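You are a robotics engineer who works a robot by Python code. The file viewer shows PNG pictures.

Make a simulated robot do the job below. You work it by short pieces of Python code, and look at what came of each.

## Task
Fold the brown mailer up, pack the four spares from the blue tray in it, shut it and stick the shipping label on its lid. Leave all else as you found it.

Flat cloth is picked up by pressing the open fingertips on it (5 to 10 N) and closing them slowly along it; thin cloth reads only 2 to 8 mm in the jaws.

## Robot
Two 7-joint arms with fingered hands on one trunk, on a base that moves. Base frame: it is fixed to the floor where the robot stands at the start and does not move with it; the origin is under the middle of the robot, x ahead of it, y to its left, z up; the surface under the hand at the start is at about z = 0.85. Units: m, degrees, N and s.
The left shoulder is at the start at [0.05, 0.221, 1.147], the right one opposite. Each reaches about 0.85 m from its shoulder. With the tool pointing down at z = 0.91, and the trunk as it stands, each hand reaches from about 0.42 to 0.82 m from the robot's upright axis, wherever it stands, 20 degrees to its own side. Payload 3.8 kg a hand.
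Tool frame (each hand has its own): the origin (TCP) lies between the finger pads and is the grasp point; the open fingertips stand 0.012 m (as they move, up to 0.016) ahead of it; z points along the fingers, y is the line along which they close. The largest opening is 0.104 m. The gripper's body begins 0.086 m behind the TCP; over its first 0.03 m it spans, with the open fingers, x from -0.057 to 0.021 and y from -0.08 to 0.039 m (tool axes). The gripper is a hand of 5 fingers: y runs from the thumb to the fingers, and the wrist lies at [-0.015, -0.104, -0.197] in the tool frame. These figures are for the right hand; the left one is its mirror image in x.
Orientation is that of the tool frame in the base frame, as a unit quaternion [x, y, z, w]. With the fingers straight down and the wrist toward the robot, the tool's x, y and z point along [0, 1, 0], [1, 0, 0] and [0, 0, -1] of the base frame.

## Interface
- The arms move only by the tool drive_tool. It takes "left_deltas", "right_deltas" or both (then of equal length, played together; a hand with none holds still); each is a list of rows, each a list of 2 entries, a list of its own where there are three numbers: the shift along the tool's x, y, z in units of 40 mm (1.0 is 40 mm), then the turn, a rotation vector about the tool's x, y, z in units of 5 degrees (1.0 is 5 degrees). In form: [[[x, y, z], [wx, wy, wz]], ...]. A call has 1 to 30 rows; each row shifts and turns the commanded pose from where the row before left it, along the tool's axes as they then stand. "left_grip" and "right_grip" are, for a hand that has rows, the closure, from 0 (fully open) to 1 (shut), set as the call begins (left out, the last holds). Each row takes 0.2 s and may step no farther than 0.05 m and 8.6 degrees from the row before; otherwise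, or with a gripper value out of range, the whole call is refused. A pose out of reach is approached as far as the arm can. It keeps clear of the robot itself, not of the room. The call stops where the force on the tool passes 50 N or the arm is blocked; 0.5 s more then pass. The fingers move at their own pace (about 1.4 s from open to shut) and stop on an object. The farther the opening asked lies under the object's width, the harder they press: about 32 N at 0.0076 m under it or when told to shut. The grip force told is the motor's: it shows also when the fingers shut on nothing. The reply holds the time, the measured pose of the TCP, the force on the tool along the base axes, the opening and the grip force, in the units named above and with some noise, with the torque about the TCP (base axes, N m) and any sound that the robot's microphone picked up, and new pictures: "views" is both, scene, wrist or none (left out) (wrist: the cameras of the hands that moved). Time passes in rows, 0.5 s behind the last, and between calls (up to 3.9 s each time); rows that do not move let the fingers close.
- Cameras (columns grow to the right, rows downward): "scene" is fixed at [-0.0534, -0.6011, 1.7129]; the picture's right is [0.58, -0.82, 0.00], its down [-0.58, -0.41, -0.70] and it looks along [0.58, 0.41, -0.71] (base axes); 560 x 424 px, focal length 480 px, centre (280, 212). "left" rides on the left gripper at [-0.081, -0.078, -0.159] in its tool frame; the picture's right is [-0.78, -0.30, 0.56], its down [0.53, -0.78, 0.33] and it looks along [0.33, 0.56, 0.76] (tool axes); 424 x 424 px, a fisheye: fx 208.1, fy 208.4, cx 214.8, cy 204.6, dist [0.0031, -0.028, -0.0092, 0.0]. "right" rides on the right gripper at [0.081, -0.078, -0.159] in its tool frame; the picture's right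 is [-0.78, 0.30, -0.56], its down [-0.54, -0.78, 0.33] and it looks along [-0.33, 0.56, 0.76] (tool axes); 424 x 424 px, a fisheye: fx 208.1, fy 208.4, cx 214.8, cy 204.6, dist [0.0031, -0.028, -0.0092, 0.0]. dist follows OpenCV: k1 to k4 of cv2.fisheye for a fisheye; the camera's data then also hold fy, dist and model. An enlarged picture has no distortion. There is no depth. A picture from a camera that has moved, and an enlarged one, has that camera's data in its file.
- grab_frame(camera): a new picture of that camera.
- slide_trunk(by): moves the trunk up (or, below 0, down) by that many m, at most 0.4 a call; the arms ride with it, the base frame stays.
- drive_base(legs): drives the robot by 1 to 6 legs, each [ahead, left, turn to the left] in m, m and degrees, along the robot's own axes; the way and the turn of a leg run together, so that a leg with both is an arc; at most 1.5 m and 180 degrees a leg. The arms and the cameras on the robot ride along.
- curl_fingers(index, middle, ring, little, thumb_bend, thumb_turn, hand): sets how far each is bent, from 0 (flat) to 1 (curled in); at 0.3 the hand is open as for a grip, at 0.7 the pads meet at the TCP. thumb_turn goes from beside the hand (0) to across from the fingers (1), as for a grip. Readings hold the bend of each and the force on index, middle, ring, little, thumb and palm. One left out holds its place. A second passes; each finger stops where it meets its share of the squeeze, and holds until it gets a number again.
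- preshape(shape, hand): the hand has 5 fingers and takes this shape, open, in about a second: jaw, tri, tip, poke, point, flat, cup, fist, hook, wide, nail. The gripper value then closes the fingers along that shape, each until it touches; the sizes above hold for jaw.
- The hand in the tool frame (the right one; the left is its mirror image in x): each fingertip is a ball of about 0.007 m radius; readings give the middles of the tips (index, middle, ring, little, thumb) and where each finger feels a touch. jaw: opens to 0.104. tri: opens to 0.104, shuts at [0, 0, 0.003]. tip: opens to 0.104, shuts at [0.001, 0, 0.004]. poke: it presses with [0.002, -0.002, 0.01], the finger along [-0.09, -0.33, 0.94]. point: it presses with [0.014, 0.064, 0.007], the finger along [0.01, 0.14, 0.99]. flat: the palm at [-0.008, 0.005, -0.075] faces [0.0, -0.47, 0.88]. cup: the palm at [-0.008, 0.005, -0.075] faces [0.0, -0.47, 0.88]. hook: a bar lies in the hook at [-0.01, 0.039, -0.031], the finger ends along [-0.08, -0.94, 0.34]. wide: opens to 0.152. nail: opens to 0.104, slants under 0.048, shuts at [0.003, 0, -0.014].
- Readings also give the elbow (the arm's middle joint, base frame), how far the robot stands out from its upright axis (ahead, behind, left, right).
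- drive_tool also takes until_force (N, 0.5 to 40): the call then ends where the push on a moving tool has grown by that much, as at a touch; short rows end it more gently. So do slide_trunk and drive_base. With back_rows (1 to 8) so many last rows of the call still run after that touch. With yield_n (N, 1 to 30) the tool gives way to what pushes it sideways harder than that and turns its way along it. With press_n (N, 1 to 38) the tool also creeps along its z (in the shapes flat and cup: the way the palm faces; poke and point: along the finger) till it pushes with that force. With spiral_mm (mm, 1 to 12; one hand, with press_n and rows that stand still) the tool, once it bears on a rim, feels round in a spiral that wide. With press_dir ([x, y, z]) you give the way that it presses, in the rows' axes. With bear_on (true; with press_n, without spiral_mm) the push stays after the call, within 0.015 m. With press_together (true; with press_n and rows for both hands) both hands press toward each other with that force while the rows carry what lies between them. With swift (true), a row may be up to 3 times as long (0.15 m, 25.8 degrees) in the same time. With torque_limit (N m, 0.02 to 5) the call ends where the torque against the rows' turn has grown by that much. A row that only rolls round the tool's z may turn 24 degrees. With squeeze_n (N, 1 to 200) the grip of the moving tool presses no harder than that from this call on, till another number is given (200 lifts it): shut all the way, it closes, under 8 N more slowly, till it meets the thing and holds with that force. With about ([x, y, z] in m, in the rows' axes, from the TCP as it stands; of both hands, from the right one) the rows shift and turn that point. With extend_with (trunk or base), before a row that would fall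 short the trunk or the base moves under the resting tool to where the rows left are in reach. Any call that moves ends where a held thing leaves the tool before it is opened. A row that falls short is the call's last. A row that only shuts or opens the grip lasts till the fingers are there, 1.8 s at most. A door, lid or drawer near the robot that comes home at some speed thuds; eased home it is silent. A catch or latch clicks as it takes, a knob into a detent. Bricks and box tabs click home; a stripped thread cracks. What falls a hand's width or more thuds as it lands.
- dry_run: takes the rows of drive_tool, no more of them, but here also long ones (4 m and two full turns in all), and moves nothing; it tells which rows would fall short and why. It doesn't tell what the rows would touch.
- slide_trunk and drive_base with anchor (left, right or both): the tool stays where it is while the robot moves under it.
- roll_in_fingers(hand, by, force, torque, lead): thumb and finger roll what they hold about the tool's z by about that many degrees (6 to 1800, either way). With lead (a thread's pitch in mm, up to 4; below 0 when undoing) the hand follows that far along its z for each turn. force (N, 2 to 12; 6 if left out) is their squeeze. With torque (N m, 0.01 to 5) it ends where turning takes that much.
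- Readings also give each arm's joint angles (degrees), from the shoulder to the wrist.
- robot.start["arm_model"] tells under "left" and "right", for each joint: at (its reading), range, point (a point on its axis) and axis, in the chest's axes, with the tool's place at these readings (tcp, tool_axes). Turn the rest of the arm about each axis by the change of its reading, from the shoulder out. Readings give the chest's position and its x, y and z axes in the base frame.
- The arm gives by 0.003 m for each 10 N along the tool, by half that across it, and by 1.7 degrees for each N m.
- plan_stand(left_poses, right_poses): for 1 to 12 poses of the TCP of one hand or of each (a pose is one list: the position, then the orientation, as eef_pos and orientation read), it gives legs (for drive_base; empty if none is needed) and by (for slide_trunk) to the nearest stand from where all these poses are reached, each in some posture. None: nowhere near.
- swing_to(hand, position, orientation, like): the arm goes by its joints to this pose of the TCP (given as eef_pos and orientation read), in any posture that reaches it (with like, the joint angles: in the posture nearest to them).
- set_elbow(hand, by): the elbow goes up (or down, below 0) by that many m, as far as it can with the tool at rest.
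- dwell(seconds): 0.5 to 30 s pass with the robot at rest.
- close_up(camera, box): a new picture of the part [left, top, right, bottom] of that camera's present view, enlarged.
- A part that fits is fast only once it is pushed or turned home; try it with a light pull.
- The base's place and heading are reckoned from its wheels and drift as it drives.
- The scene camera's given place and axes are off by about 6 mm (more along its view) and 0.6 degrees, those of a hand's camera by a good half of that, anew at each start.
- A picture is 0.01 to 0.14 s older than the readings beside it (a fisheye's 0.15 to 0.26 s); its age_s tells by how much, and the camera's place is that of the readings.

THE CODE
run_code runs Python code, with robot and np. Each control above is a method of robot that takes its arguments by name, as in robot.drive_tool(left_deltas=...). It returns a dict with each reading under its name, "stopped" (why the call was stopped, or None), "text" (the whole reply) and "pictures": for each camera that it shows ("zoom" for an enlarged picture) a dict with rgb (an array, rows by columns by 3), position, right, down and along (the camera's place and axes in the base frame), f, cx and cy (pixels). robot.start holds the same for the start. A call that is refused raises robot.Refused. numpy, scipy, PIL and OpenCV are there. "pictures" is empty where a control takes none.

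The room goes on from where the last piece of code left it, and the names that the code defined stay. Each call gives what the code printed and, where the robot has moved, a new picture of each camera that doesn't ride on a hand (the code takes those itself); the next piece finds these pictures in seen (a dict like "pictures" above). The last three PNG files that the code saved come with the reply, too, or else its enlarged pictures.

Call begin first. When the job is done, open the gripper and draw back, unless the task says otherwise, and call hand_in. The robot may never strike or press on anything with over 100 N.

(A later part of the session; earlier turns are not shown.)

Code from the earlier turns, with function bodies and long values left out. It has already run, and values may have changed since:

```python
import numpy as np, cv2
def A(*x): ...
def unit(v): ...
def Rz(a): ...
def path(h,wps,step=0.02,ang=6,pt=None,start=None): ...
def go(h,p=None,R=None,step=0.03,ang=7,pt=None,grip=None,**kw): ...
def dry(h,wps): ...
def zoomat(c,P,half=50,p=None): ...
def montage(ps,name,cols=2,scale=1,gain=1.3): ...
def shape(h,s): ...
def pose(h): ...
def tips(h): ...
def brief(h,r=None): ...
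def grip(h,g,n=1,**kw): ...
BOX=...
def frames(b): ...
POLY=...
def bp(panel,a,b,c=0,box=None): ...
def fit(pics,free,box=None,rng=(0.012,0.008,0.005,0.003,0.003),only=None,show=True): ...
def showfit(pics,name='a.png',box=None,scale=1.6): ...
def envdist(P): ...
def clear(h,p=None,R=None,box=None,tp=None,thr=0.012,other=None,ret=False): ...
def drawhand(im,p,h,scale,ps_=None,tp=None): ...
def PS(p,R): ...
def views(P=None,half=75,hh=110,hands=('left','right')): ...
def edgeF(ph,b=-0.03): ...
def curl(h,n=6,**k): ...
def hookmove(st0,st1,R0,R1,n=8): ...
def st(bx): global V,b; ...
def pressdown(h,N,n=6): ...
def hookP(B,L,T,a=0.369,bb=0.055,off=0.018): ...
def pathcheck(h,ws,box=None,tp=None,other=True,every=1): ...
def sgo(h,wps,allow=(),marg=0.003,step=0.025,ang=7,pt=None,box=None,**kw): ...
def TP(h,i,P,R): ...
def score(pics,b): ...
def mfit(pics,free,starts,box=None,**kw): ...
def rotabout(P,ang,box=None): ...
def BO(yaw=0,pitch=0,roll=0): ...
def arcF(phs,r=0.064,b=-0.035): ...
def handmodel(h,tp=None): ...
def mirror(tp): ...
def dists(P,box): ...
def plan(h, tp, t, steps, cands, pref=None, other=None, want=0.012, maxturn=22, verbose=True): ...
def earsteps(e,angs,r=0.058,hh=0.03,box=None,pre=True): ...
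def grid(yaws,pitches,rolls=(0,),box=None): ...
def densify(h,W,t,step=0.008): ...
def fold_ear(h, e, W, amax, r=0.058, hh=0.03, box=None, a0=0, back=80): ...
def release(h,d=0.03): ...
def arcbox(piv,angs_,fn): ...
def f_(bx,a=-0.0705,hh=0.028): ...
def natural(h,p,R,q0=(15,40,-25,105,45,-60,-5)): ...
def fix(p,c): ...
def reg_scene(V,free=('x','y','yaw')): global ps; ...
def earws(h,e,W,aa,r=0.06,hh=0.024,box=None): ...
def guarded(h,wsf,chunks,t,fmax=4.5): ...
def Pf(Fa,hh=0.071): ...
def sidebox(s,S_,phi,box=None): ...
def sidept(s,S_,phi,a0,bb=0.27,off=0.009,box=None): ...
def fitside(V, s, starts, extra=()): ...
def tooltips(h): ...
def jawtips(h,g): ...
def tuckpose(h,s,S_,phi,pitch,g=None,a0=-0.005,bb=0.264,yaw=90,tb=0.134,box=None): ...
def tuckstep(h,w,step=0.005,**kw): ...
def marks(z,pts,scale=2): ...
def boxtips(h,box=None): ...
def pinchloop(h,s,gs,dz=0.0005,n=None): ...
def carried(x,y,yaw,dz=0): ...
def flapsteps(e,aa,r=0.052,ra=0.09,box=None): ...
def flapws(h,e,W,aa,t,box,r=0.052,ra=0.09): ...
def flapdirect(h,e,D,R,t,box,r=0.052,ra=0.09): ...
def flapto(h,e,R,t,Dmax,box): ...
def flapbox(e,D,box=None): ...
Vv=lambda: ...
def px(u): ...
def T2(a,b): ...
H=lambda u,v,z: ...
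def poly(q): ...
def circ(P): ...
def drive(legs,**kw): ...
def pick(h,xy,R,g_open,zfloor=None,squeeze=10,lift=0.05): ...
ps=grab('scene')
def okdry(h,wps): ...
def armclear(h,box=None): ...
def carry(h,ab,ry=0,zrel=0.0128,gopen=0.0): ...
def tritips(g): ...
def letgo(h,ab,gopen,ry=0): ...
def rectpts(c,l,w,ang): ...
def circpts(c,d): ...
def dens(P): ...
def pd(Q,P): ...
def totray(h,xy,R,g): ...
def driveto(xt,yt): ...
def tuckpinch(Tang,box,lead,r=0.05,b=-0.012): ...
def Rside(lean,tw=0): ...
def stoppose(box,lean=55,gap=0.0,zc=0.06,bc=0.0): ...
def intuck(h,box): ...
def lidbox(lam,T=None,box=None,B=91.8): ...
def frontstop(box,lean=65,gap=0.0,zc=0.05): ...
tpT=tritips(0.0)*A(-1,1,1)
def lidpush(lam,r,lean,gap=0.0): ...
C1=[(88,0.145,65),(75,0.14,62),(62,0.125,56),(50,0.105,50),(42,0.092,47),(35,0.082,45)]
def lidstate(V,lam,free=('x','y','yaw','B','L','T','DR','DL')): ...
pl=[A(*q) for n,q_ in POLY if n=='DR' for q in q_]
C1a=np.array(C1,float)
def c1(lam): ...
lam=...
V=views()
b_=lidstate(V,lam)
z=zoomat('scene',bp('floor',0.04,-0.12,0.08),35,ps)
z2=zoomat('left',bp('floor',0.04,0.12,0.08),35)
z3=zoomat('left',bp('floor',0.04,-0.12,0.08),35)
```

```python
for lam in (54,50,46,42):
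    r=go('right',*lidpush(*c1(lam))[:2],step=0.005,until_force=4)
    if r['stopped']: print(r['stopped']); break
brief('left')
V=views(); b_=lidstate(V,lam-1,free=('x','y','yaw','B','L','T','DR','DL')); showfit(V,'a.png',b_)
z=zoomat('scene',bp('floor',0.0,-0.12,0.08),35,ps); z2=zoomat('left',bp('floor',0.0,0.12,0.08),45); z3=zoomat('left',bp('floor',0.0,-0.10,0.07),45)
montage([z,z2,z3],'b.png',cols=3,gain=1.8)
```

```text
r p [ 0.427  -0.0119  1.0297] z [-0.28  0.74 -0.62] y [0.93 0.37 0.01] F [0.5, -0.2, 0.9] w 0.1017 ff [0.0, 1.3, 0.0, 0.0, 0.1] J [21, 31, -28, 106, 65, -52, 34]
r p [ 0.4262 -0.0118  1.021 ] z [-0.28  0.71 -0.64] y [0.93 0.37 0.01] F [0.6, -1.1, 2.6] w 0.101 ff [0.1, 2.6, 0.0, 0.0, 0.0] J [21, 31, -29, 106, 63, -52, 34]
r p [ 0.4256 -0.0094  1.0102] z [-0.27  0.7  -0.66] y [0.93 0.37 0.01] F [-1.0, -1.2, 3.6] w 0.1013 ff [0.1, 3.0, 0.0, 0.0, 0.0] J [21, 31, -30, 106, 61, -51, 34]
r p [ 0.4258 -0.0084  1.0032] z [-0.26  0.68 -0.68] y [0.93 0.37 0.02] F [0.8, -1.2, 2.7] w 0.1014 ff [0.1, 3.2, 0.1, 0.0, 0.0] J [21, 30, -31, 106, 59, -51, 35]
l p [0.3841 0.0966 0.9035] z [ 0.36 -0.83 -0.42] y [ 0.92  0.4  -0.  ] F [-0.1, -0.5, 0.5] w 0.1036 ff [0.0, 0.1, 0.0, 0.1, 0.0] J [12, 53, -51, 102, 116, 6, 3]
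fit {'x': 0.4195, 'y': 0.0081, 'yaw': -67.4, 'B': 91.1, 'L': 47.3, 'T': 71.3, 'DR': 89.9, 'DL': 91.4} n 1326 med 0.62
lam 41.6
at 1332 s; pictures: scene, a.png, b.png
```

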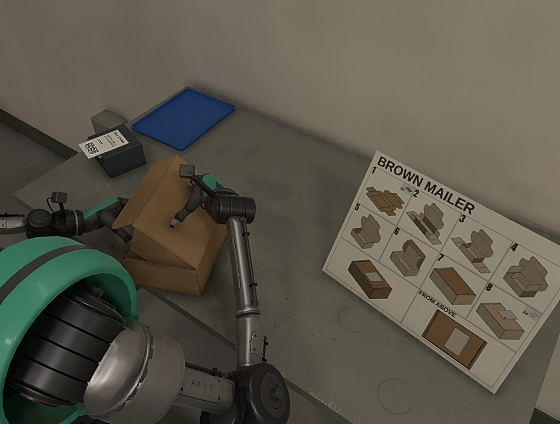

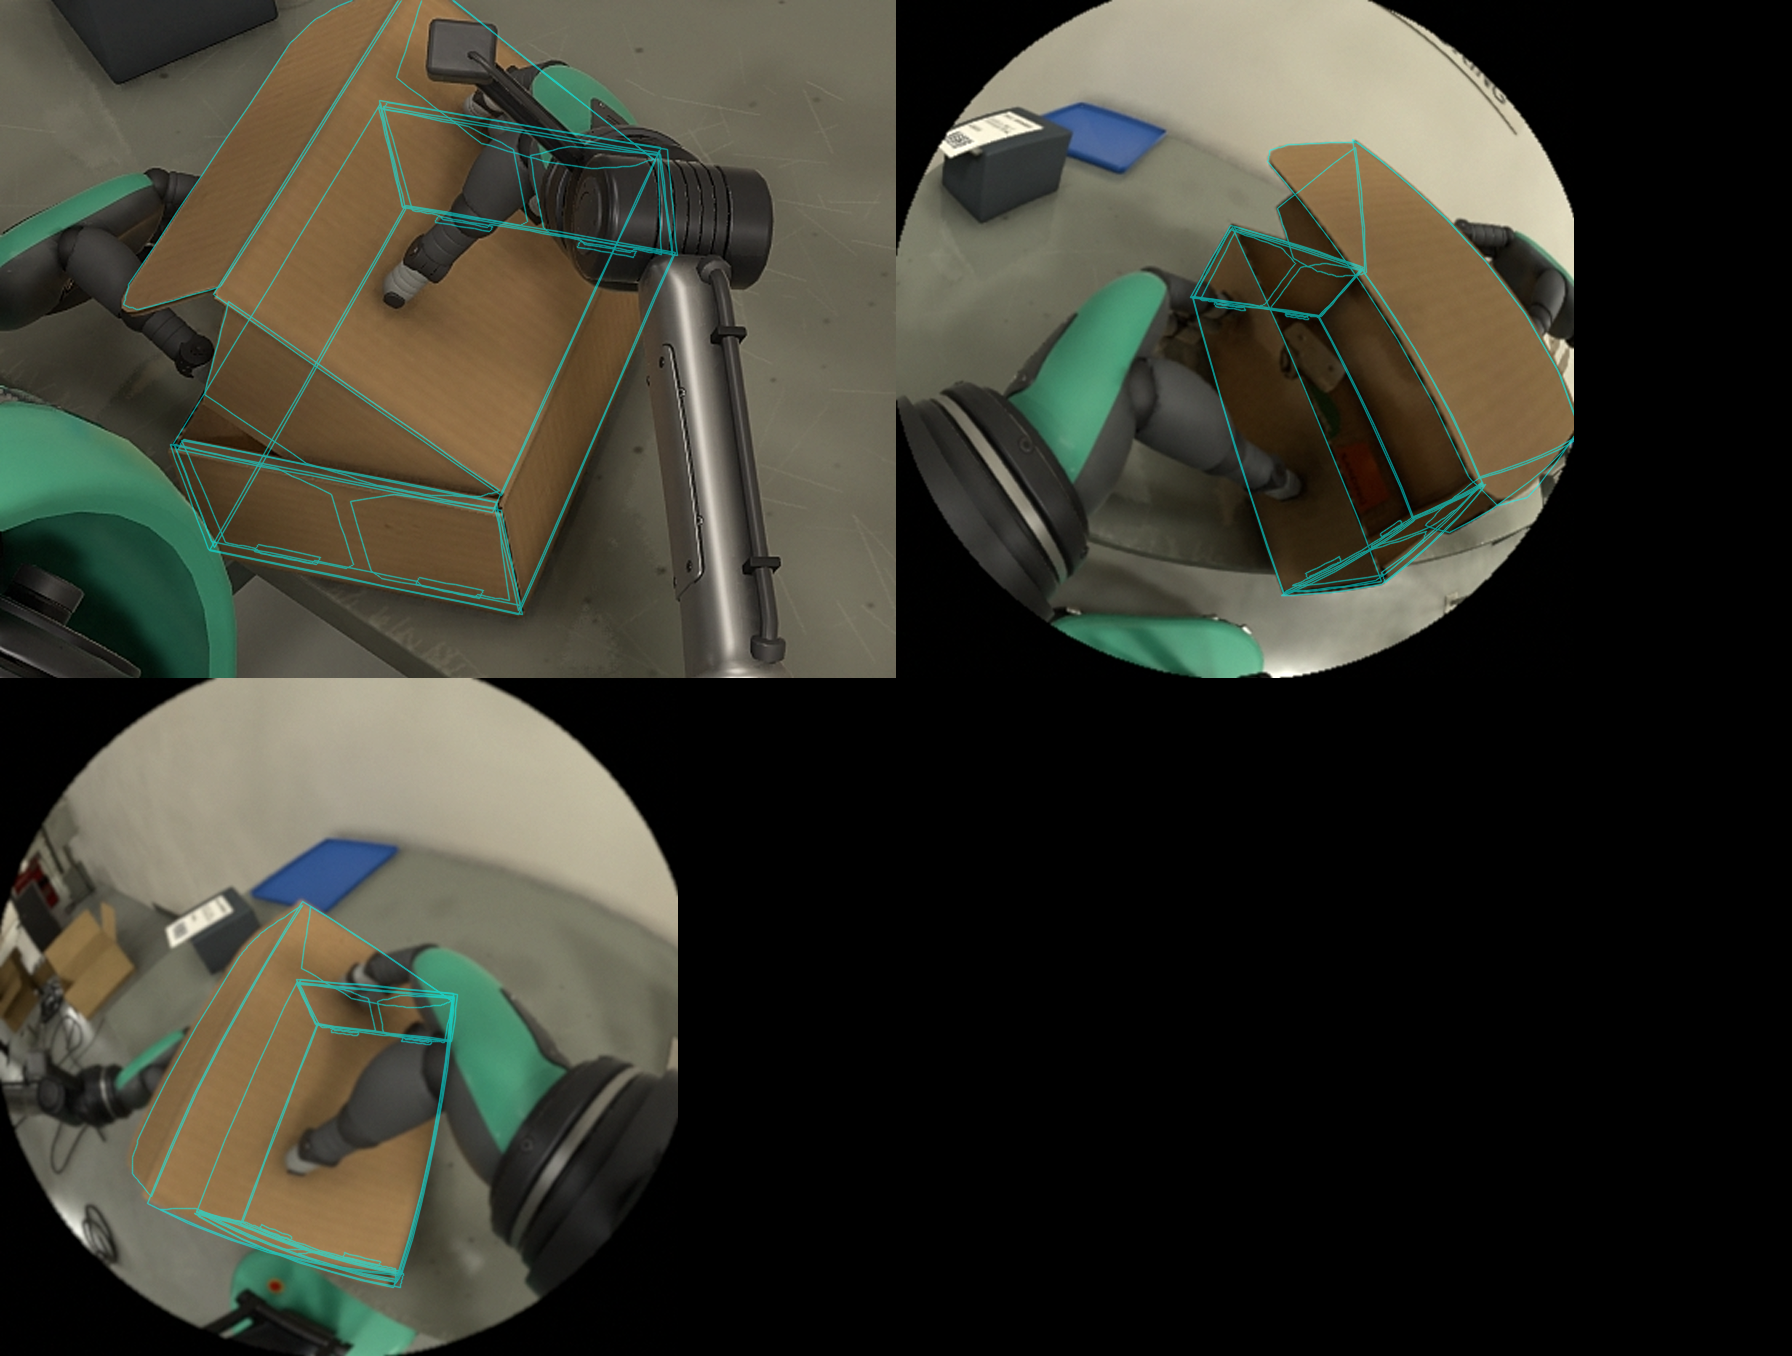

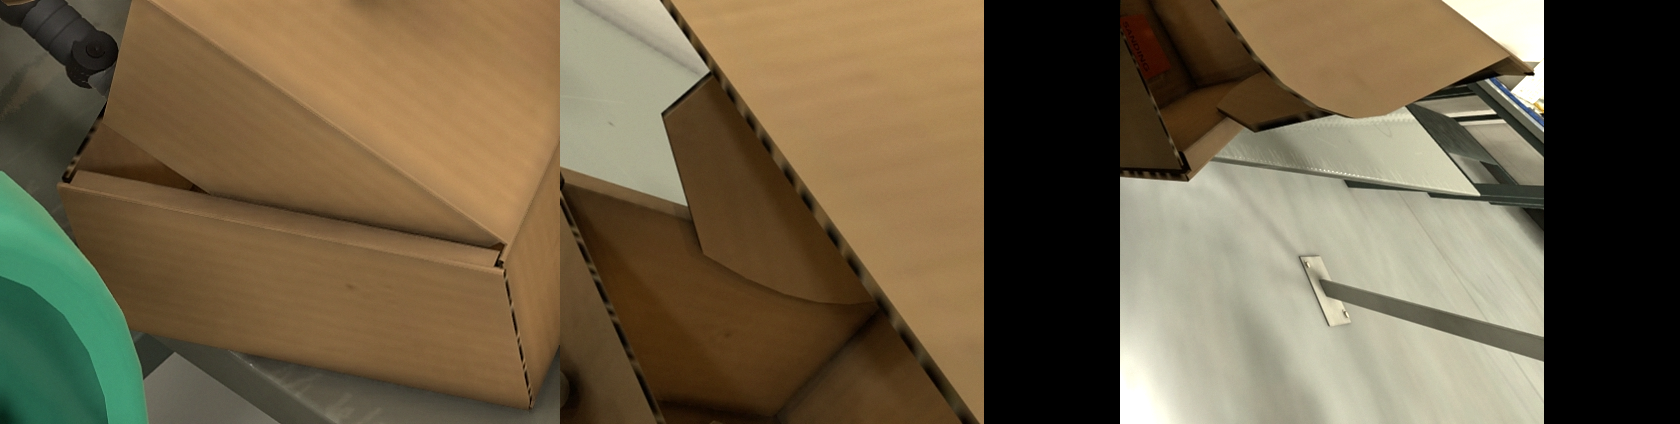

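```python
BOX.update({k:b_[k] for k in ('x','y','yaw','B','L','T','DR','DL')}); Rb=Rz(BOX['yaw'])
def straddle(lam,T,st=0.047,sf=0.045,b=0.0,gt=0.0,gf=0.0,box=None,B=91.0):
    bx=lidbox(lam,T,box,B=B)
    Pt=bp('T',0.319+st,b,-0.009-gt,bx); Pf=bp('L',0.319-sf,b,-0.009-gf,bx)
    y=unit(Pf-Pt); x=Rz(bx['yaw'])@A(0,1,0); z=np.cross(x,y); R=np.c_[x,y,z]
    w=np.linalg.norm(Pf-Pt); g=(0.0595-w/2)/0.052
    p=(Pt+Pf)/2-0.0035*z
    return p,R,g,bx
def pit(R): 
    l=Rb.T@R[:,2]; return round(np.degrees(np.arctan2(l[0],-l[2])),1)
pr=pose('right')
for a_ in [(42,71,.047,.045,0,0.008,0.008),(42,71),(41,80),(40,90),(38,100),(35,107),(28,107),(22,107),(18,104)]:
    p,R,g,bx=straddle(*a_)
    print(a_,p.round(3),pit(R),round(g,2),'JAW',clear('left',p,R,bx,jawtips('left',g),other=(*pr,tpT) if a_[0]==42 else None),'\n     TRI',clear('left',p,R,bx,tritips(g),other=(*pr,tpT) if a_[0]==42 else None))
fs=pose('left')
s0=straddle(42,71,.047,.045,0,0.008,0.008)
wl=[(fs[0]+Rb@A(-0.07,0,0.01),fs[1]),(bp('floor',-0.20,0,0.16),BO(0,45)),(bp('floor',-0.10,0,0.24),BO(0,10)),(s0[0]+A(0,0,0.05),s0[1]),s0[:2]]
print(dry('left',wl+[straddle(*a_)[:2] for a_ in [(42,71),(40,90),(35,107),(22,107)]]))
print(pathcheck('left',path('left',wl)))
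```

```text
(42, 71, 0.047, 0.045, 0, 0.008, 0.008) [0.404 0.045 1.028] -5.8 0.25 JAW L:idx3 7,mid3 7,ring3 11 | T:th3 8 | other:lit3 9,ring2 15,ring3 15,lit2 20 
     TRI L:idx3 7,mid3 7 | T:th3 9 | other:mid2 25,mid3 26,mid1 28
(42, 71) [0.404 0.046 1.021] -5.7 0.33 JAW L:idx3 -1,mid3 -1,ring3 3 | T:th3 0 | other:lit3 9,ring3 15,ring2 15,lit2 17 
     TRI L:idx3 -1,mid3 -1 | T:th3 1 | other:mid2 27,mid1 27,mid3 28
(41, 80) [0.404 0.046 1.016] -0.1 0.37 JAW L:idx3 -1,mid3 -1,ring3 3 | T:th3 0 
     TRI L:idx3 -1,mid3 -1,ring3 10,ring2 10 | T:th3 1,ring3 10,ring2 10
(40, 90) [0.404 0.046 1.01 ] 6.1 0.41 JAW L:idx3 -1,mid3 -1,ring3 2,lit3 12 | T:th3 0 
     TRI L:idx3 -1,mid3 -1,ring2 6,ring3 6 | T:th3 1,ring3 6,ring2 6
(38, 100) [0.404 0.046 1.003] 13.2 0.46 JAW L:idx3 -1,mid3 -1,ring3 2,lit3 11 | T:th3 0 
     TRI L:idx3 -1,mid3 -1,ring3 3,ring2 3 | T:th3 1,ring3 3,ring2 3,lit2 10
(35, 107) [0.403 0.047 0.995] 19.9 0.49 JAW L:idx3 -1,mid3 -1,ring3 2,lit3 10 | T:th3 0 
     TRI L:idx3 -1,mid3 -1,ring2 1,ring3 1 | T:th3 1,ring2 1,ring3 1,lit2 8
(28, 107) [0.401 0.053 0.98 ] 26.9 0.49 JAW L:idx3 -1,mid3 -1,ring3 2,lit3 10 | T:th3 0 
     TRI L:idx3 -1,mid3 -1,ring2 1,ring3 1 | T:th3 1,ring2 1,ring3 1,lit2 8
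(22, 107) [0.399 0.057 0.966] 32.9 0.49 JAW F:th3 5 | L:idx3 -1,mid3 -1,ring3 2,lit3 10 | T:th3 0 
     TRI F:th3 5 | L:idx3 -1,mid3 -1,ring2 1,ring3 1 | T:th3 1,ring2 1,ring3 1,lit2 8
(18, 104) [0.398 0.06  0.957] 35.3 0.48 JAW F:th3 -6 | L:idx3 -1,mid3 -1,ring3 2,lit3 10 | T:th3 0 
     TRI F:th3 -5 | L:idx3 -1,mid3 -1,ring3 2,ring2 2 | T:th3 1,ring3 2,ring2 2,lit2 9
every row is in reach
left fingertips at the last pose, as now bent (base frame): [[0.413, 0.007, 0.995], [0.429, 0.012, 0.995], [0.445, 0.02, 0.999], [0.453, 0.039, 1.012], [0.38, 0.101, 0.932]]
{'disp': (np.float64(0.12891753962658134), 'lit1', 7), 'tray': (np.float64(0.260620383161312), 'mid2', 1), 'table': (np.float64(0.016702749635137855), 'lit3', 0), 'card': (np.float64(0.3321427132876561), 'mid2', 33), 'floor': (np.float64(0.04544266368130471), 'ring3', 0), 'F': (np.float64(0.019548455203542224), 'idx3', 0), 'B': (np.float64(0.0969577232971737), 'mid3', 33), 'L': (np.float64(0.015383285210434756), 'mid3', 33), 'T': (np.float64(0.017107191829120523), 'th3', 33), 'BL': (np.float64(0.12131336875065829), 'idx3', 0), 'FL': (np.float64(0.06158059039164233), 'idx3', 0), 'SL': (np.float64(0.06370233124164847), 'idx3', 0), 'PL': (np.float64(0.06355939191623998), 'idx3', 0), 'IL': (np.float64(0.0604360412723482), 'idx3', 0), 'DL': (np.float64(0.07383945618182036), 'lit3', 33), 'BR': (np.float64(0.12296293598788788), 'th3', 0), 'FR': (np.float64(0.06261165025872628), 'th3', 0), 'SR': (np.float64(0.064668698981035), 'th3', 0), 'PR': (np.float64(0.06622134212534406), 'th3', 0), 'IR': (np.float64(0.06166679610714836), 'th3', 0), 'DR': (np.float64(0.08654614267638353), 'th3', 0), 'other': (np.float64(0.00689601083435894), 'lit3', 33)}
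at 1332 s; pictures: scene
```

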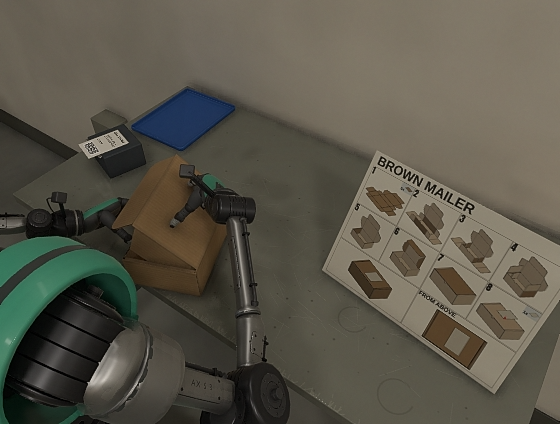

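```python
r=go('right',*lidpush(38,0.085,46)[:2],step=0.005,until_force=4)
BOX.update(lidbox(38,B=91.0))
s0=straddle(38,71,.045,.045,-0.006,0.008,0.008)
fs=pose('left')
wl=[(fs[0]+Rb@A(-0.07,0,0.01),fs[1]),(bp('floor',-0.21,0,0.16),BO(0,45)),(bp('floor',-0.11,0,0.24),BO(0,10)),(s0[0]+A(0,0,0.05),s0[1])]
okdry('left',wl+[s0[:2]])
sgo('left',wl[:1],allow=('F',),step=0.015)
brief('right')
sgo('left',wl[1:])
grip('left',float(s0[2]),3)
V=views(); b_=lidstate(V,38); showfit(V,'a.png',b_); brief('right')
```

```text
r p [ 0.4252 -0.0108  0.9945] z [-0.25  0.67 -0.69] y [0.93 0.37 0.02] F [0.0, -0.8, 3.2] w 0.1014 ff [0.0, 3.5, 0.1, 0.1, 0.0] J [21, 30, -31, 105, 59, -50, 33]
l p [0.3574 0.1616 0.9126] z [ 0.36 -0.83 -0.42] y [ 0.92  0.39 -0.  ] F [0.8, -0.8, 0.3] w 0.1037 ff [0.1, 0.1, 0.0, 0.0, 0.1] J [-11, 50, -21, 104, 116, -11, -5]
r p [ 0.4252 -0.0108  0.9941] z [-0.25  0.67 -0.69] y [0.93 0.37 0.02] F [0.7, -0.6, 2.8] w 0.1013 ff [0.1, 3.3, 0.1, 0.0, 0.0] J [21, 30, -31, 105, 58, -50, 34]
l p [0.3967 0.0444 1.0684] z [-0.02  0.04 -1.  ] y [ 0.38 -0.92 -0.04] F [-0.7, 0.1, 0.2] w 0.1037 ff [0.1, 0.0, 0.1, 0.0, 0.1] J [51, 32, -44, 102, 74, -84, -26]
l p [0.3968 0.0444 1.0684] z [-0.02  0.04 -1.  ] y [ 0.38 -0.92 -0.04] F [0.0, -1.1, -0.5] w 0.0782 ff [0.1, 0.0, 0.0, 0.0, 0.0] J [51, 32, -44, 102, 74, -84, -26]
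fit {'x': 0.4193, 'y': 0.0085, 'yaw': -67.5, 'B': 90.6, 'L': 53.9, 'T': 70.8, 'DR': 88.1, 'DL': 91.4} n 1190 med 0.58
lam 35.6
r p [ 0.4267 -0.011   0.9944] z [-0.25  0.67 -0.69] y [0.93 0.37 0.02] F [1.0, -1.1, 0.8] w 0.1013 ff [0.0, 1.9, 0.0, 0.0, 0.0] J [21, 30, -31, 105, 59, -50, 34]
at 1341 s; pictures: scene, a.png
```

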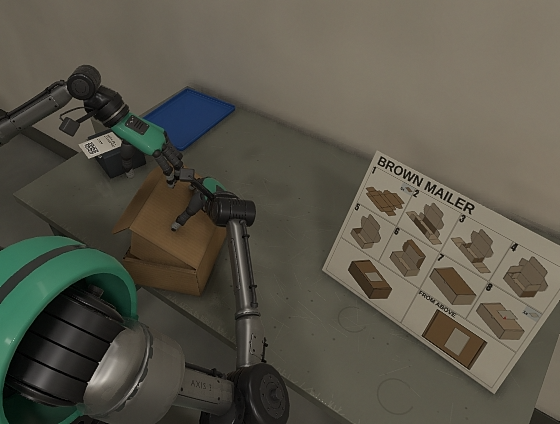

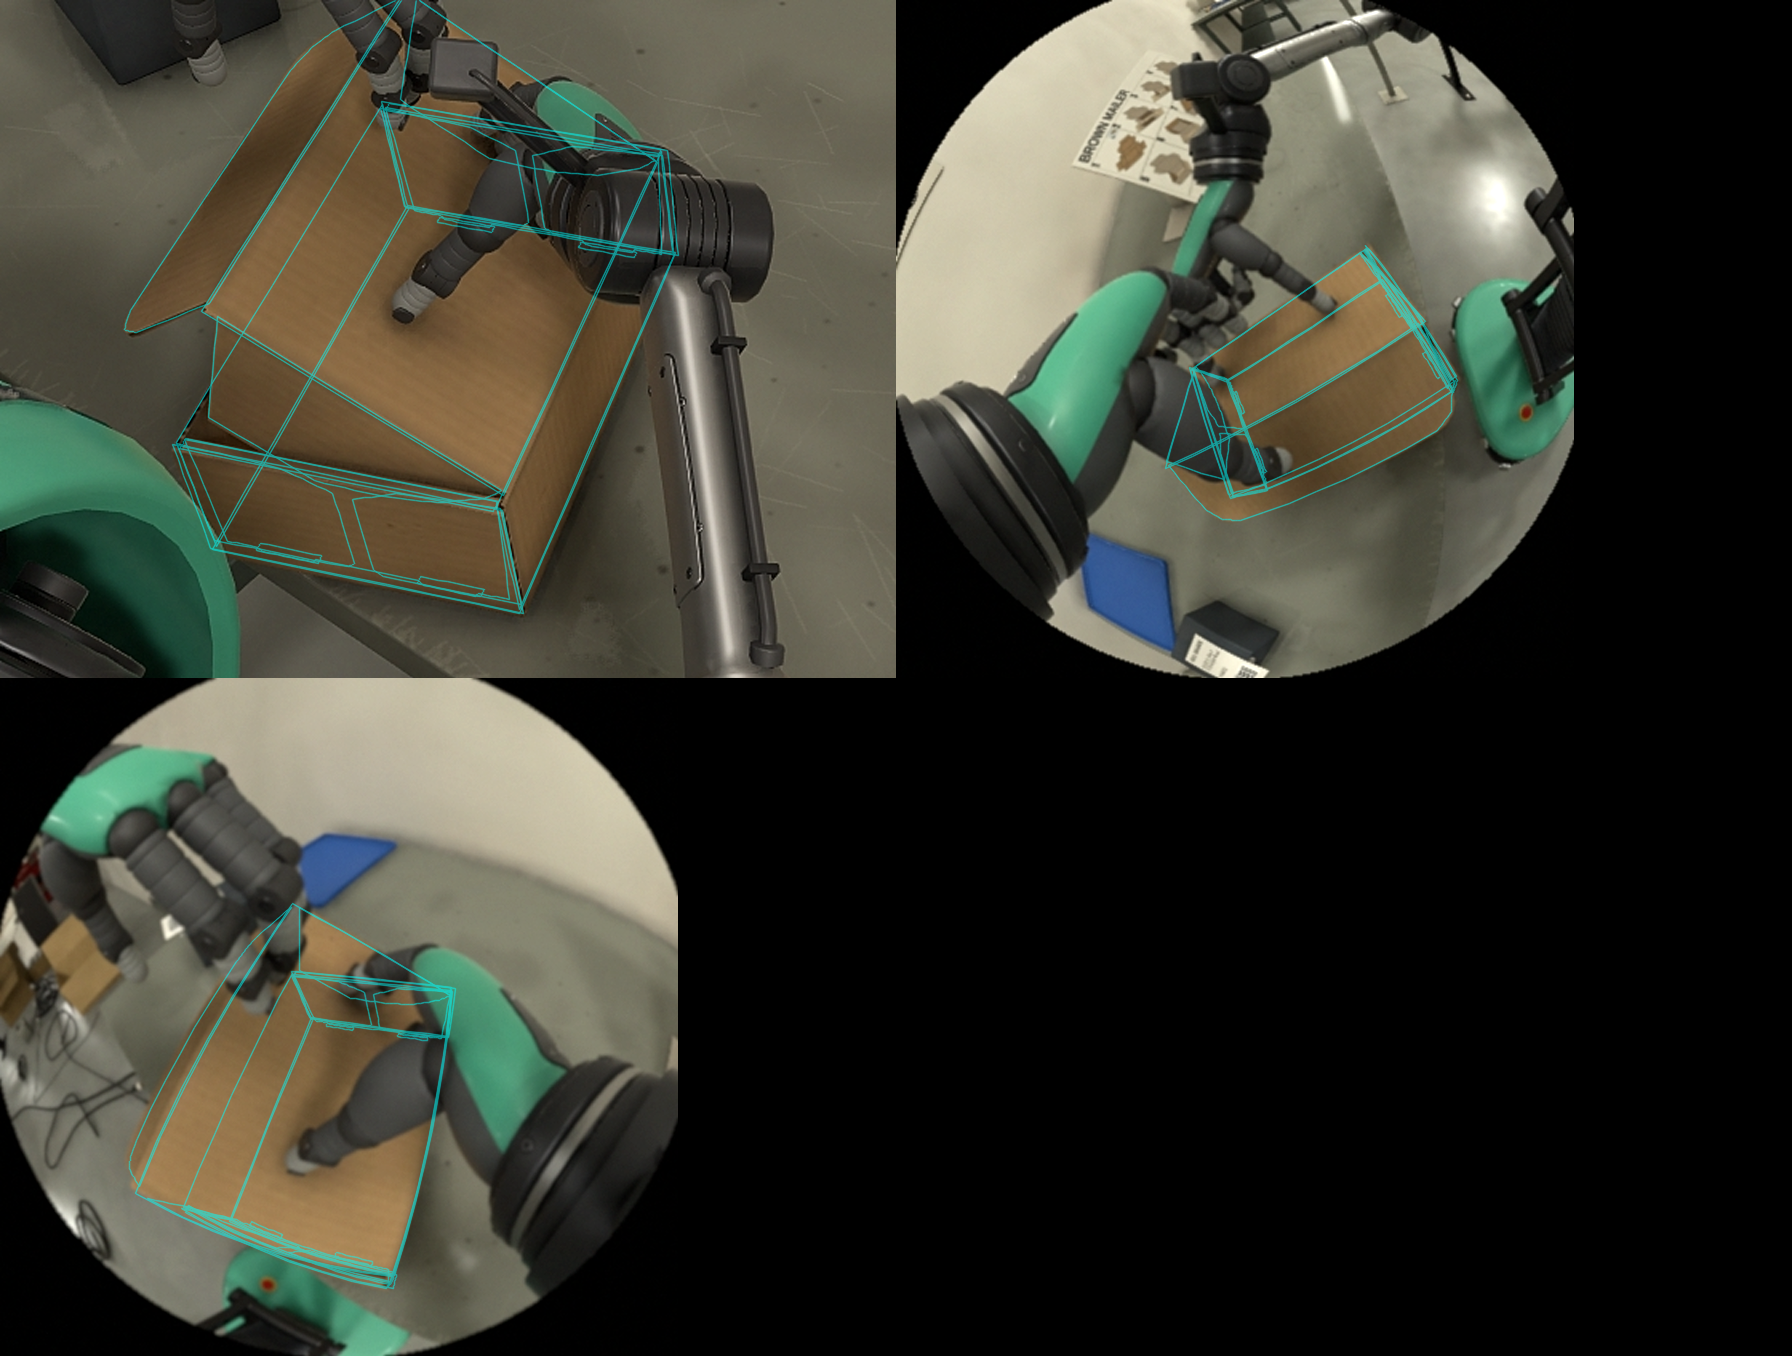

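```python
BOX.update({k:b_[k] for k in ('x','y','yaw','B','L','T')}); Rb=Rz(BOX['yaw'])
bb=-0.006
s0=straddle(36,71,.045,.045,bb,0.008,0.008)
print(clear('left',s0[0],s0[1],s0[3],jawtips('left',s0[2]),other=(*pose('right'),tpT)))
go('left',s0[0],s0[1],step=0.012,grip=float(s0[2]),until_force=3)
s1=straddle(36,71,.045,.045,bb)
tuckstep('left',s1[:3],until_force=4)
brief('right')
print(boxtips('left'))
V=views(); b_=lidstate(V,36); showfit(V,'a.png',b_)
```

```text
L:idx3 7,mid3 7,ring3 11 | T:th3 8 | other:lit3 19,ring3 25,ring2 26,lit2 29
l p [0.3966 0.0516 1.0162] z [ 0.    0.01 -1.  ] y [ 0.38 -0.92 -0.01] F [0.5, 0.2, -0.7] w 0.0782 ff [0.0, 0.0, 0.0, 0.0, 0.0] J [44, 34, -44, 101, 72, -77, -31]
l p [0.396  0.053  1.0078] z [ 0.    0.01 -1.  ] y [ 0.38 -0.92 -0.01] F [-0.4, -0.2, 1.6] w 0.0647 ff [0.6, 0.8, 0.0, 0.1, 0.4] J [43, 34, -44, 101, 72, -76, -32]
r p [ 0.4248 -0.0107  0.9931] z [-0.26  0.67 -0.69] y [0.93 0.37 0.02] F [0.7, -0.3, 0.7] w 0.1011 ff [0.0, 0.0, 0.1, 0.0, 0.1] J [21, 30, -32, 104, 59, -50, 34]
[[-0.0107 -0.0106  0.1509]
 [-0.0102  0.0065  0.1508]
 [-0.0115  0.0228  0.1555]
 [-0.0109  0.0383  0.1674]
 [-0.0881 -0.0052  0.1524]]
fit {'x': 0.4199, 'y': 0.0089, 'yaw': -67.5, 'B': 90.8, 'L': 55.4, 'T': 72.9, 'DR': 88.1, 'DL': 91.4} n 1049 med 0.64
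lam 33.8
at 1345 s; pictures: scene, a.png
```

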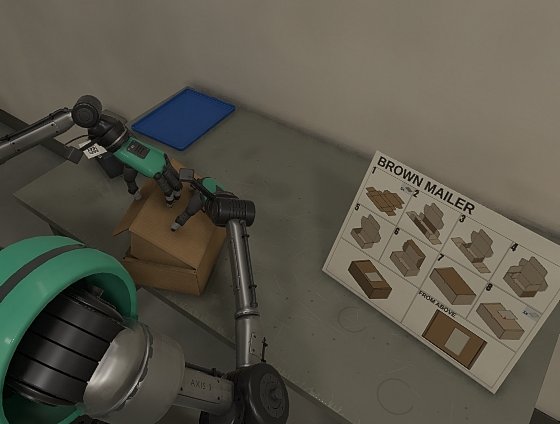

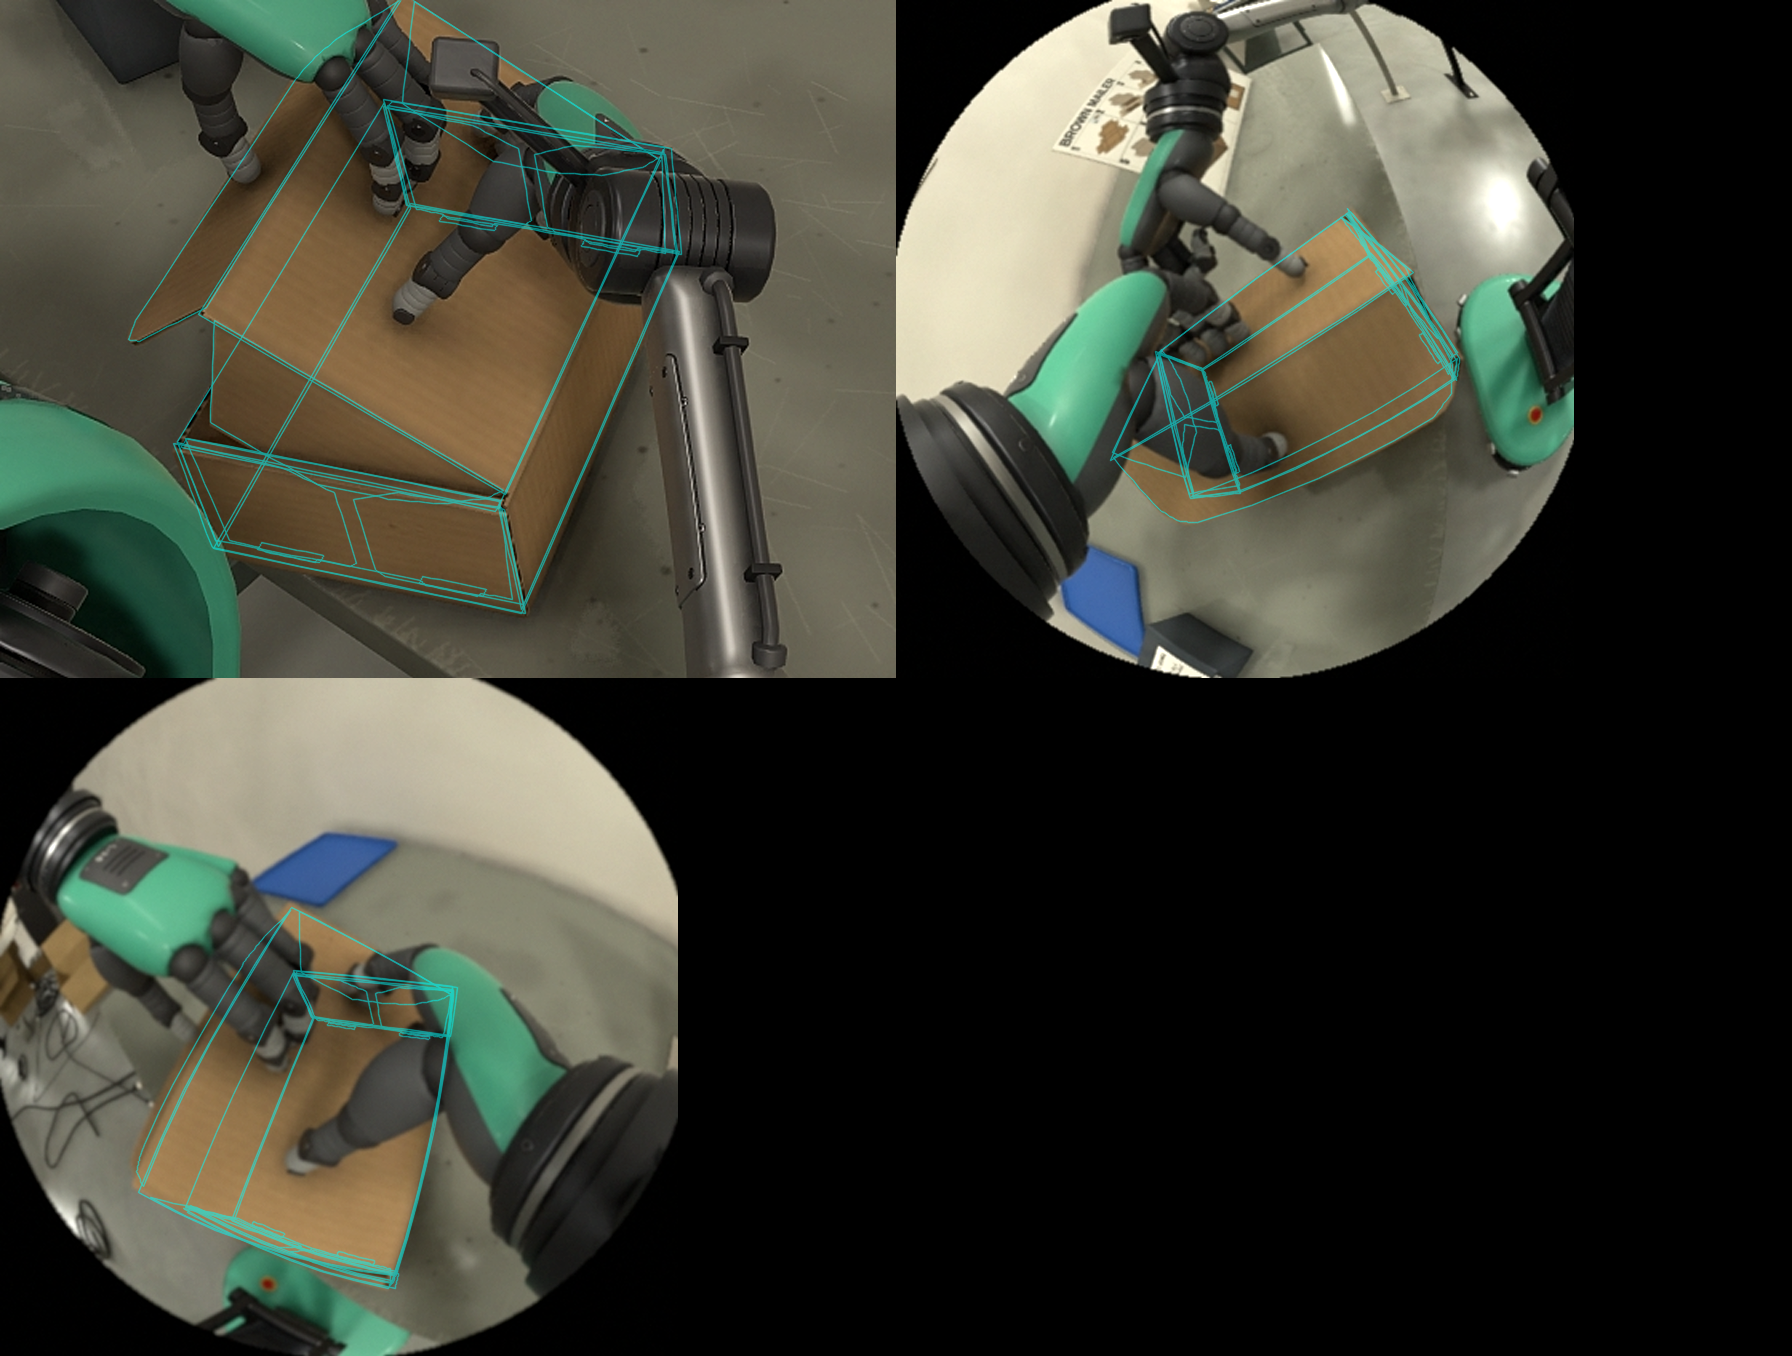

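```python
BOX.update({k:b_[k] for k in ('x','y','yaw','B','L','T')}); Rb=Rz(BOX['yaw'])
p,R=pose('right')
w0=(p+Rb@A(0.05,0,0.03),R)
sp=stoppose(BOX,gap=0.015)
w1=(sp[0]+Rb@A(0.02,0,0.06),sp[1])
okdry('right',[w0,w1,sp])
go('right',*w0,step=0.012,until_force=4)
sgo('right',[w1])
shape('right','jaw'); grip('right',0.0,2)
sgo('right',[sp])
V=views(); b_=lidstate(V,34); showfit(V,'a.png',b_); brief('left')
```

```text
r p [ 0.4469 -0.0543  1.0231] z [-0.26  0.67 -0.69] y [0.93 0.37 0.02] F [0.7, -0.1, 0.6] w 0.1011 ff [0.0, 0.1, 0.0, 0.0, 0.1] J [22, 36, -26, 105, 67, -54, 30]
r p [ 0.4693 -0.1094  0.9727] z [-0.29  0.77 -0.57] y [ 0.94  0.35 -0.  ] F [0.5, -0.2, -0.3] w 0.1011 ff [0.0, 0.2, 0.0, 0.0, 0.0] J [17, 35, -20, 91, 87, -52, 9]
r p [ 0.4693 -0.1096  0.9729] z [-0.29  0.77 -0.57] y [ 0.94  0.35 -0.  ] F [-0.2, 0.8, -0.2] w 0.1017 ff [0.1, 0.0, 0.0, 0.0, 0.1] J [17, 35, -20, 91, 87, -52, 9]
r p [ 0.4626 -0.0921  0.9111] z [-0.29  0.77 -0.57] y [ 0.94  0.35 -0.  ] F [0.0, 0.3, 0.3] w 0.1017 ff [0.0, 0.0, 0.0, 0.0, 0.0] J [15, 29, -22, 83, 87, -48, 0]
fit {'x': 0.4202, 'y': 0.0087, 'yaw': -67.6, 'B': 91.0, 'L': 56.2, 'T': 71.5, 'DR': 87.8, 'DL': 91.4} n 1319 med 0.55
lam 32.8
l p [0.3962 0.0526 1.0077] z [ 0.    0.01 -1.  ] y [ 0.38 -0.92 -0.01] F [-0.7, -0.3, 1.6] w 0.0589 ff [0.2, 1.1, 0.0, 0.1, 0.1] J [43, 34, -44, 101, 72, -76, -32]
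at 1352 s; pictures: scene, a.png
```

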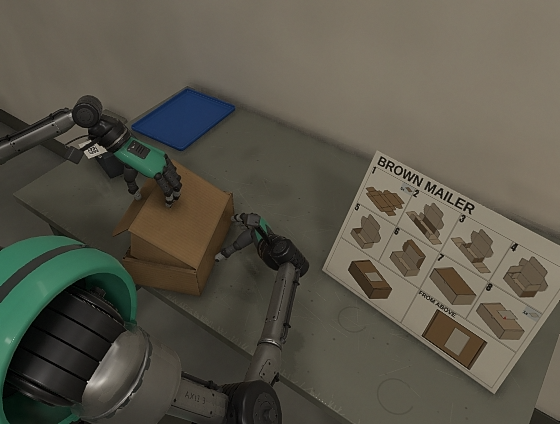

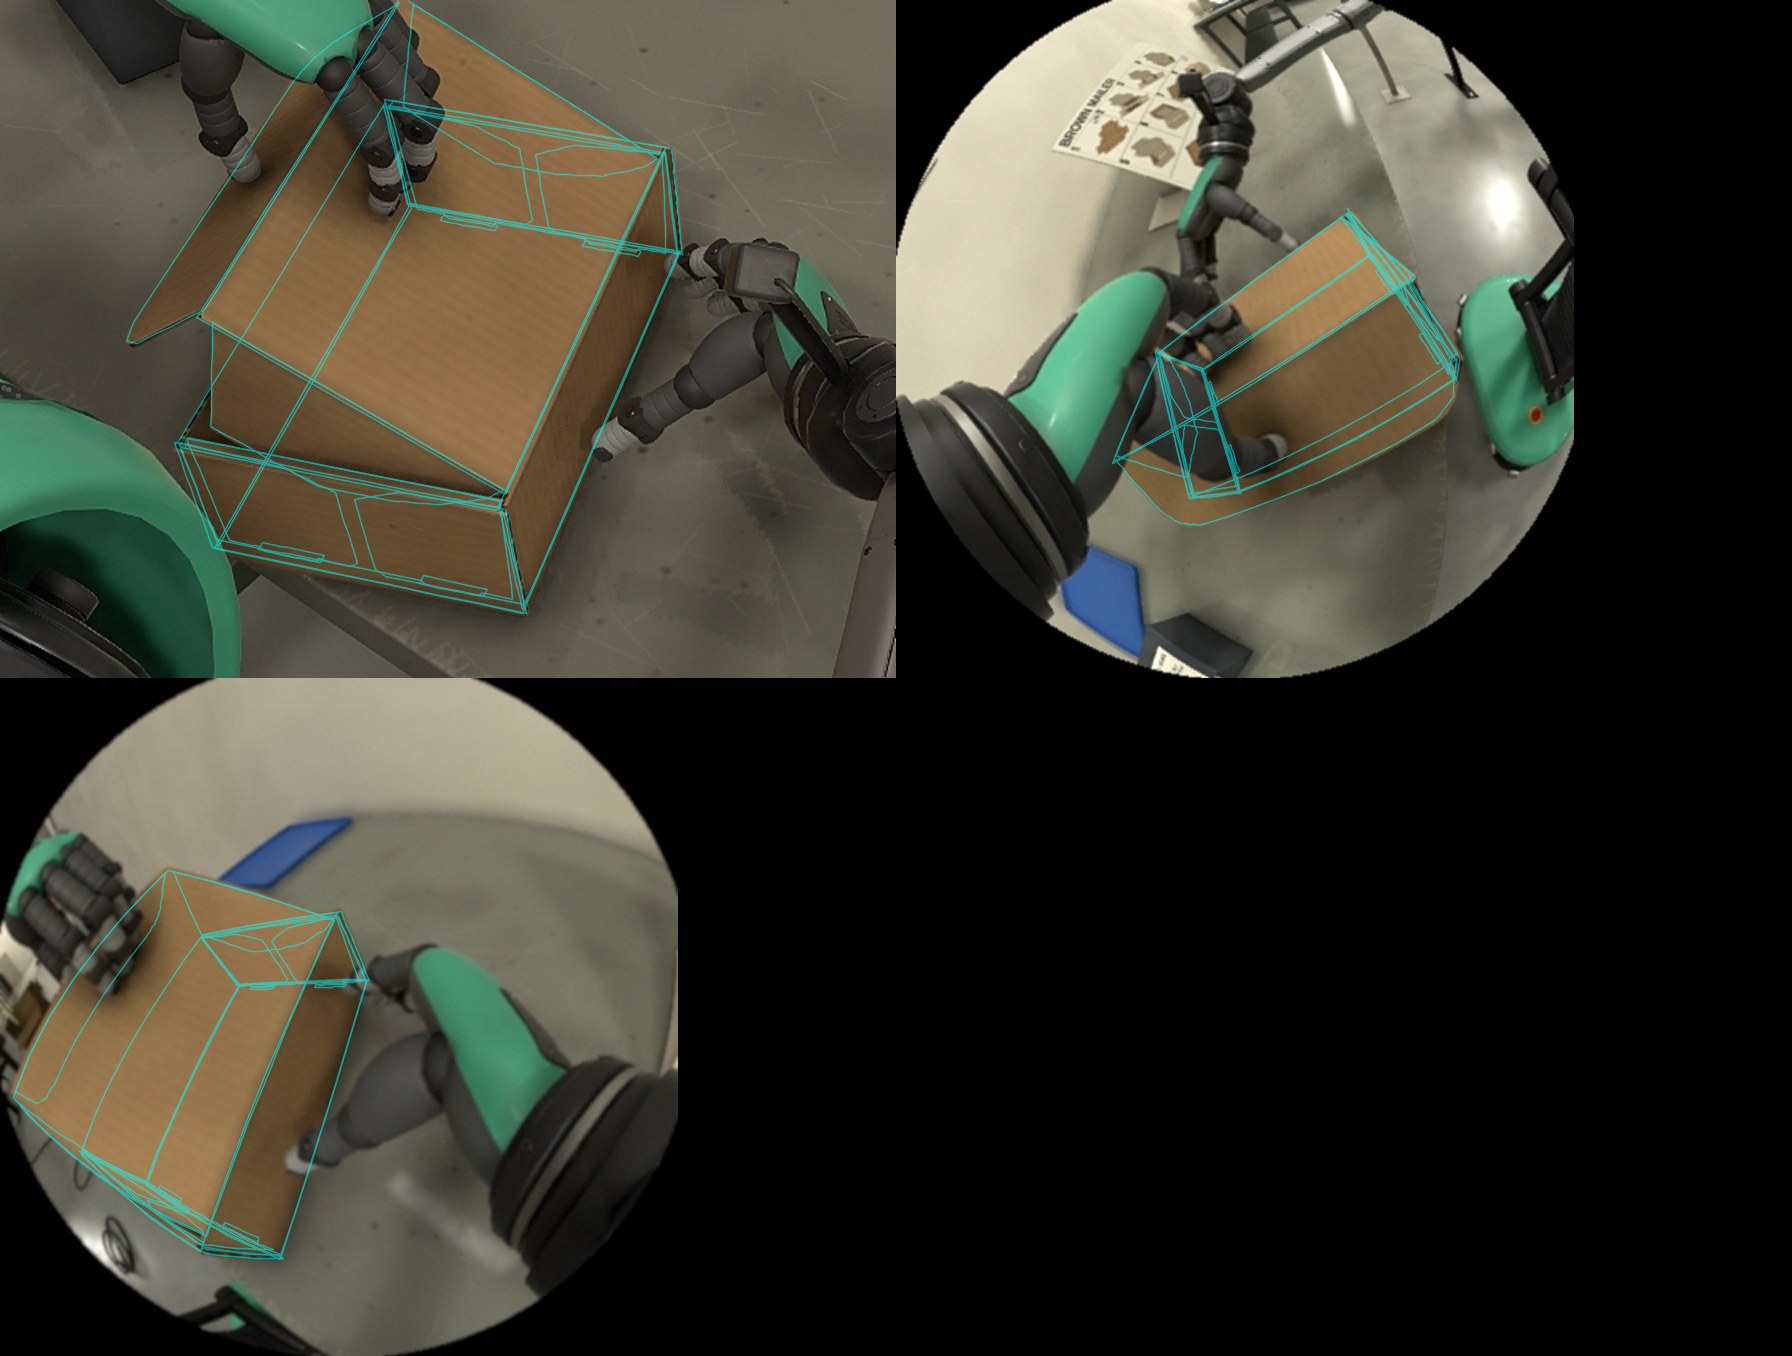

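```python
BOX.update({k:b_[k] for k in ('x','y','yaw','B','L','T')}); Rb=Rz(BOX['yaw'])
go('right',*stoppose(BOX,gap=0.0),step=0.005,until_force=2)
print(boxtips('left'))
def tiprel(bx):
    f=frames(bx); t=tips('left')
    o=[]
    for i,n in ((0,'L'),(1,'L'),(4,'T')):
        Ti=np.linalg.inv(f[n]); l=Ti[:3,:3]@t[i]+Ti[:3,3]; o.append((n,round((l[0]-0.319)*1000,1),round(l[1]*1000,1),round(l[2]*1000,1)))
    return o
print(tiprel(BOX))
for a_ in [(36,78),(36,85)]:
    s=straddle(*a_,.045,.045,bb); r=tuckstep('left',s[:3],until_force=7)
    if r['stopped']: print(r['stopped']); break
brief('right')
V=views(); BOX['T']=a_[1]; b_=lidstate(V,33); showfit(V,'a.png',b_); print(tiprel(b_)); print(boxtips('left'))
```

```text
r p [ 0.4546 -0.0763  0.914 ] z [-0.29  0.77 -0.57] y [ 0.94  0.35 -0.  ] F [-0.2, -0.4, 0.1] w 0.1017 ff [0.3, 0.0, 0.0, 0.1, 0.2] J [15, 29, -23, 86, 85, -47, 3]
[[-0.0138 -0.0111  0.1515]
 [-0.0127  0.0054  0.151 ]
 [-0.0189  0.0216  0.1551]
 [-0.0169  0.0375  0.167 ]
 [-0.0865 -0.0056  0.1525]]
[('L', np.float64(-40.9), np.float64(-11.1), np.float64(-11.2)), ('L', np.float64(-42.1), np.float64(5.4), np.float64(-11.4)), ('T', np.float64(33.5), np.float64(-5.6), np.float64(-11.7))]
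l p [0.3952 0.0506 1.0052] z [ 0.02 -0.05 -1.  ] y [ 0.38 -0.92  0.05] F [0.6, -0.2, 0.2] w 0.0653 ff [0.0, 0.0, 0.0, 0.0, 0.7] J [41, 35, -43, 101, 74, -73, -34]
l p [0.3964 0.0501 1.0057] z [ 0.04 -0.1  -0.99] y [ 0.38 -0.92  0.11] F [-0.1, 0.1, 1.1] w 0.0621 ff [0.1, 0.0, 0.1, 0.1, 1.1] J [39, 36, -41, 101, 76, -70, -36]
r p [ 0.4547 -0.0765  0.9141] z [-0.29  0.77 -0.57] y [ 0.94  0.35 -0.  ] F [0.2, -0.4, 0.8] w 0.097 ff [0.2, 0.0, 0.0, 0.0, 0.2] J [15, 29, -23, 86, 85, -47, 3]
fit {'x': 0.4195, 'y': 0.0085, 'yaw': -67.5, 'B': 90.5, 'L': 55.6, 'T': 81.4, 'DR': 87.3, 'DL': 91.4} n 1389 med 0.56
lam 33.9
[('L', np.float64(-43.1), np.float64(-10.7), np.float64(-12.4)), ('L', np.float64(-43.6), np.float64(4.9), np.float64(-13.1)), ('T', np.float64(39.4), np.float64(-5.4), np.float64(-11.9))]
[[-0.0094 -0.0114  0.153 ]
 [-0.0086  0.0042  0.1533]
 [-0.0088  0.021   0.1568]
 [-0.0104  0.0358  0.1693]
 [-0.0861 -0.0062  0.1458]]
at 1355 s; pictures: scene, a.png
```

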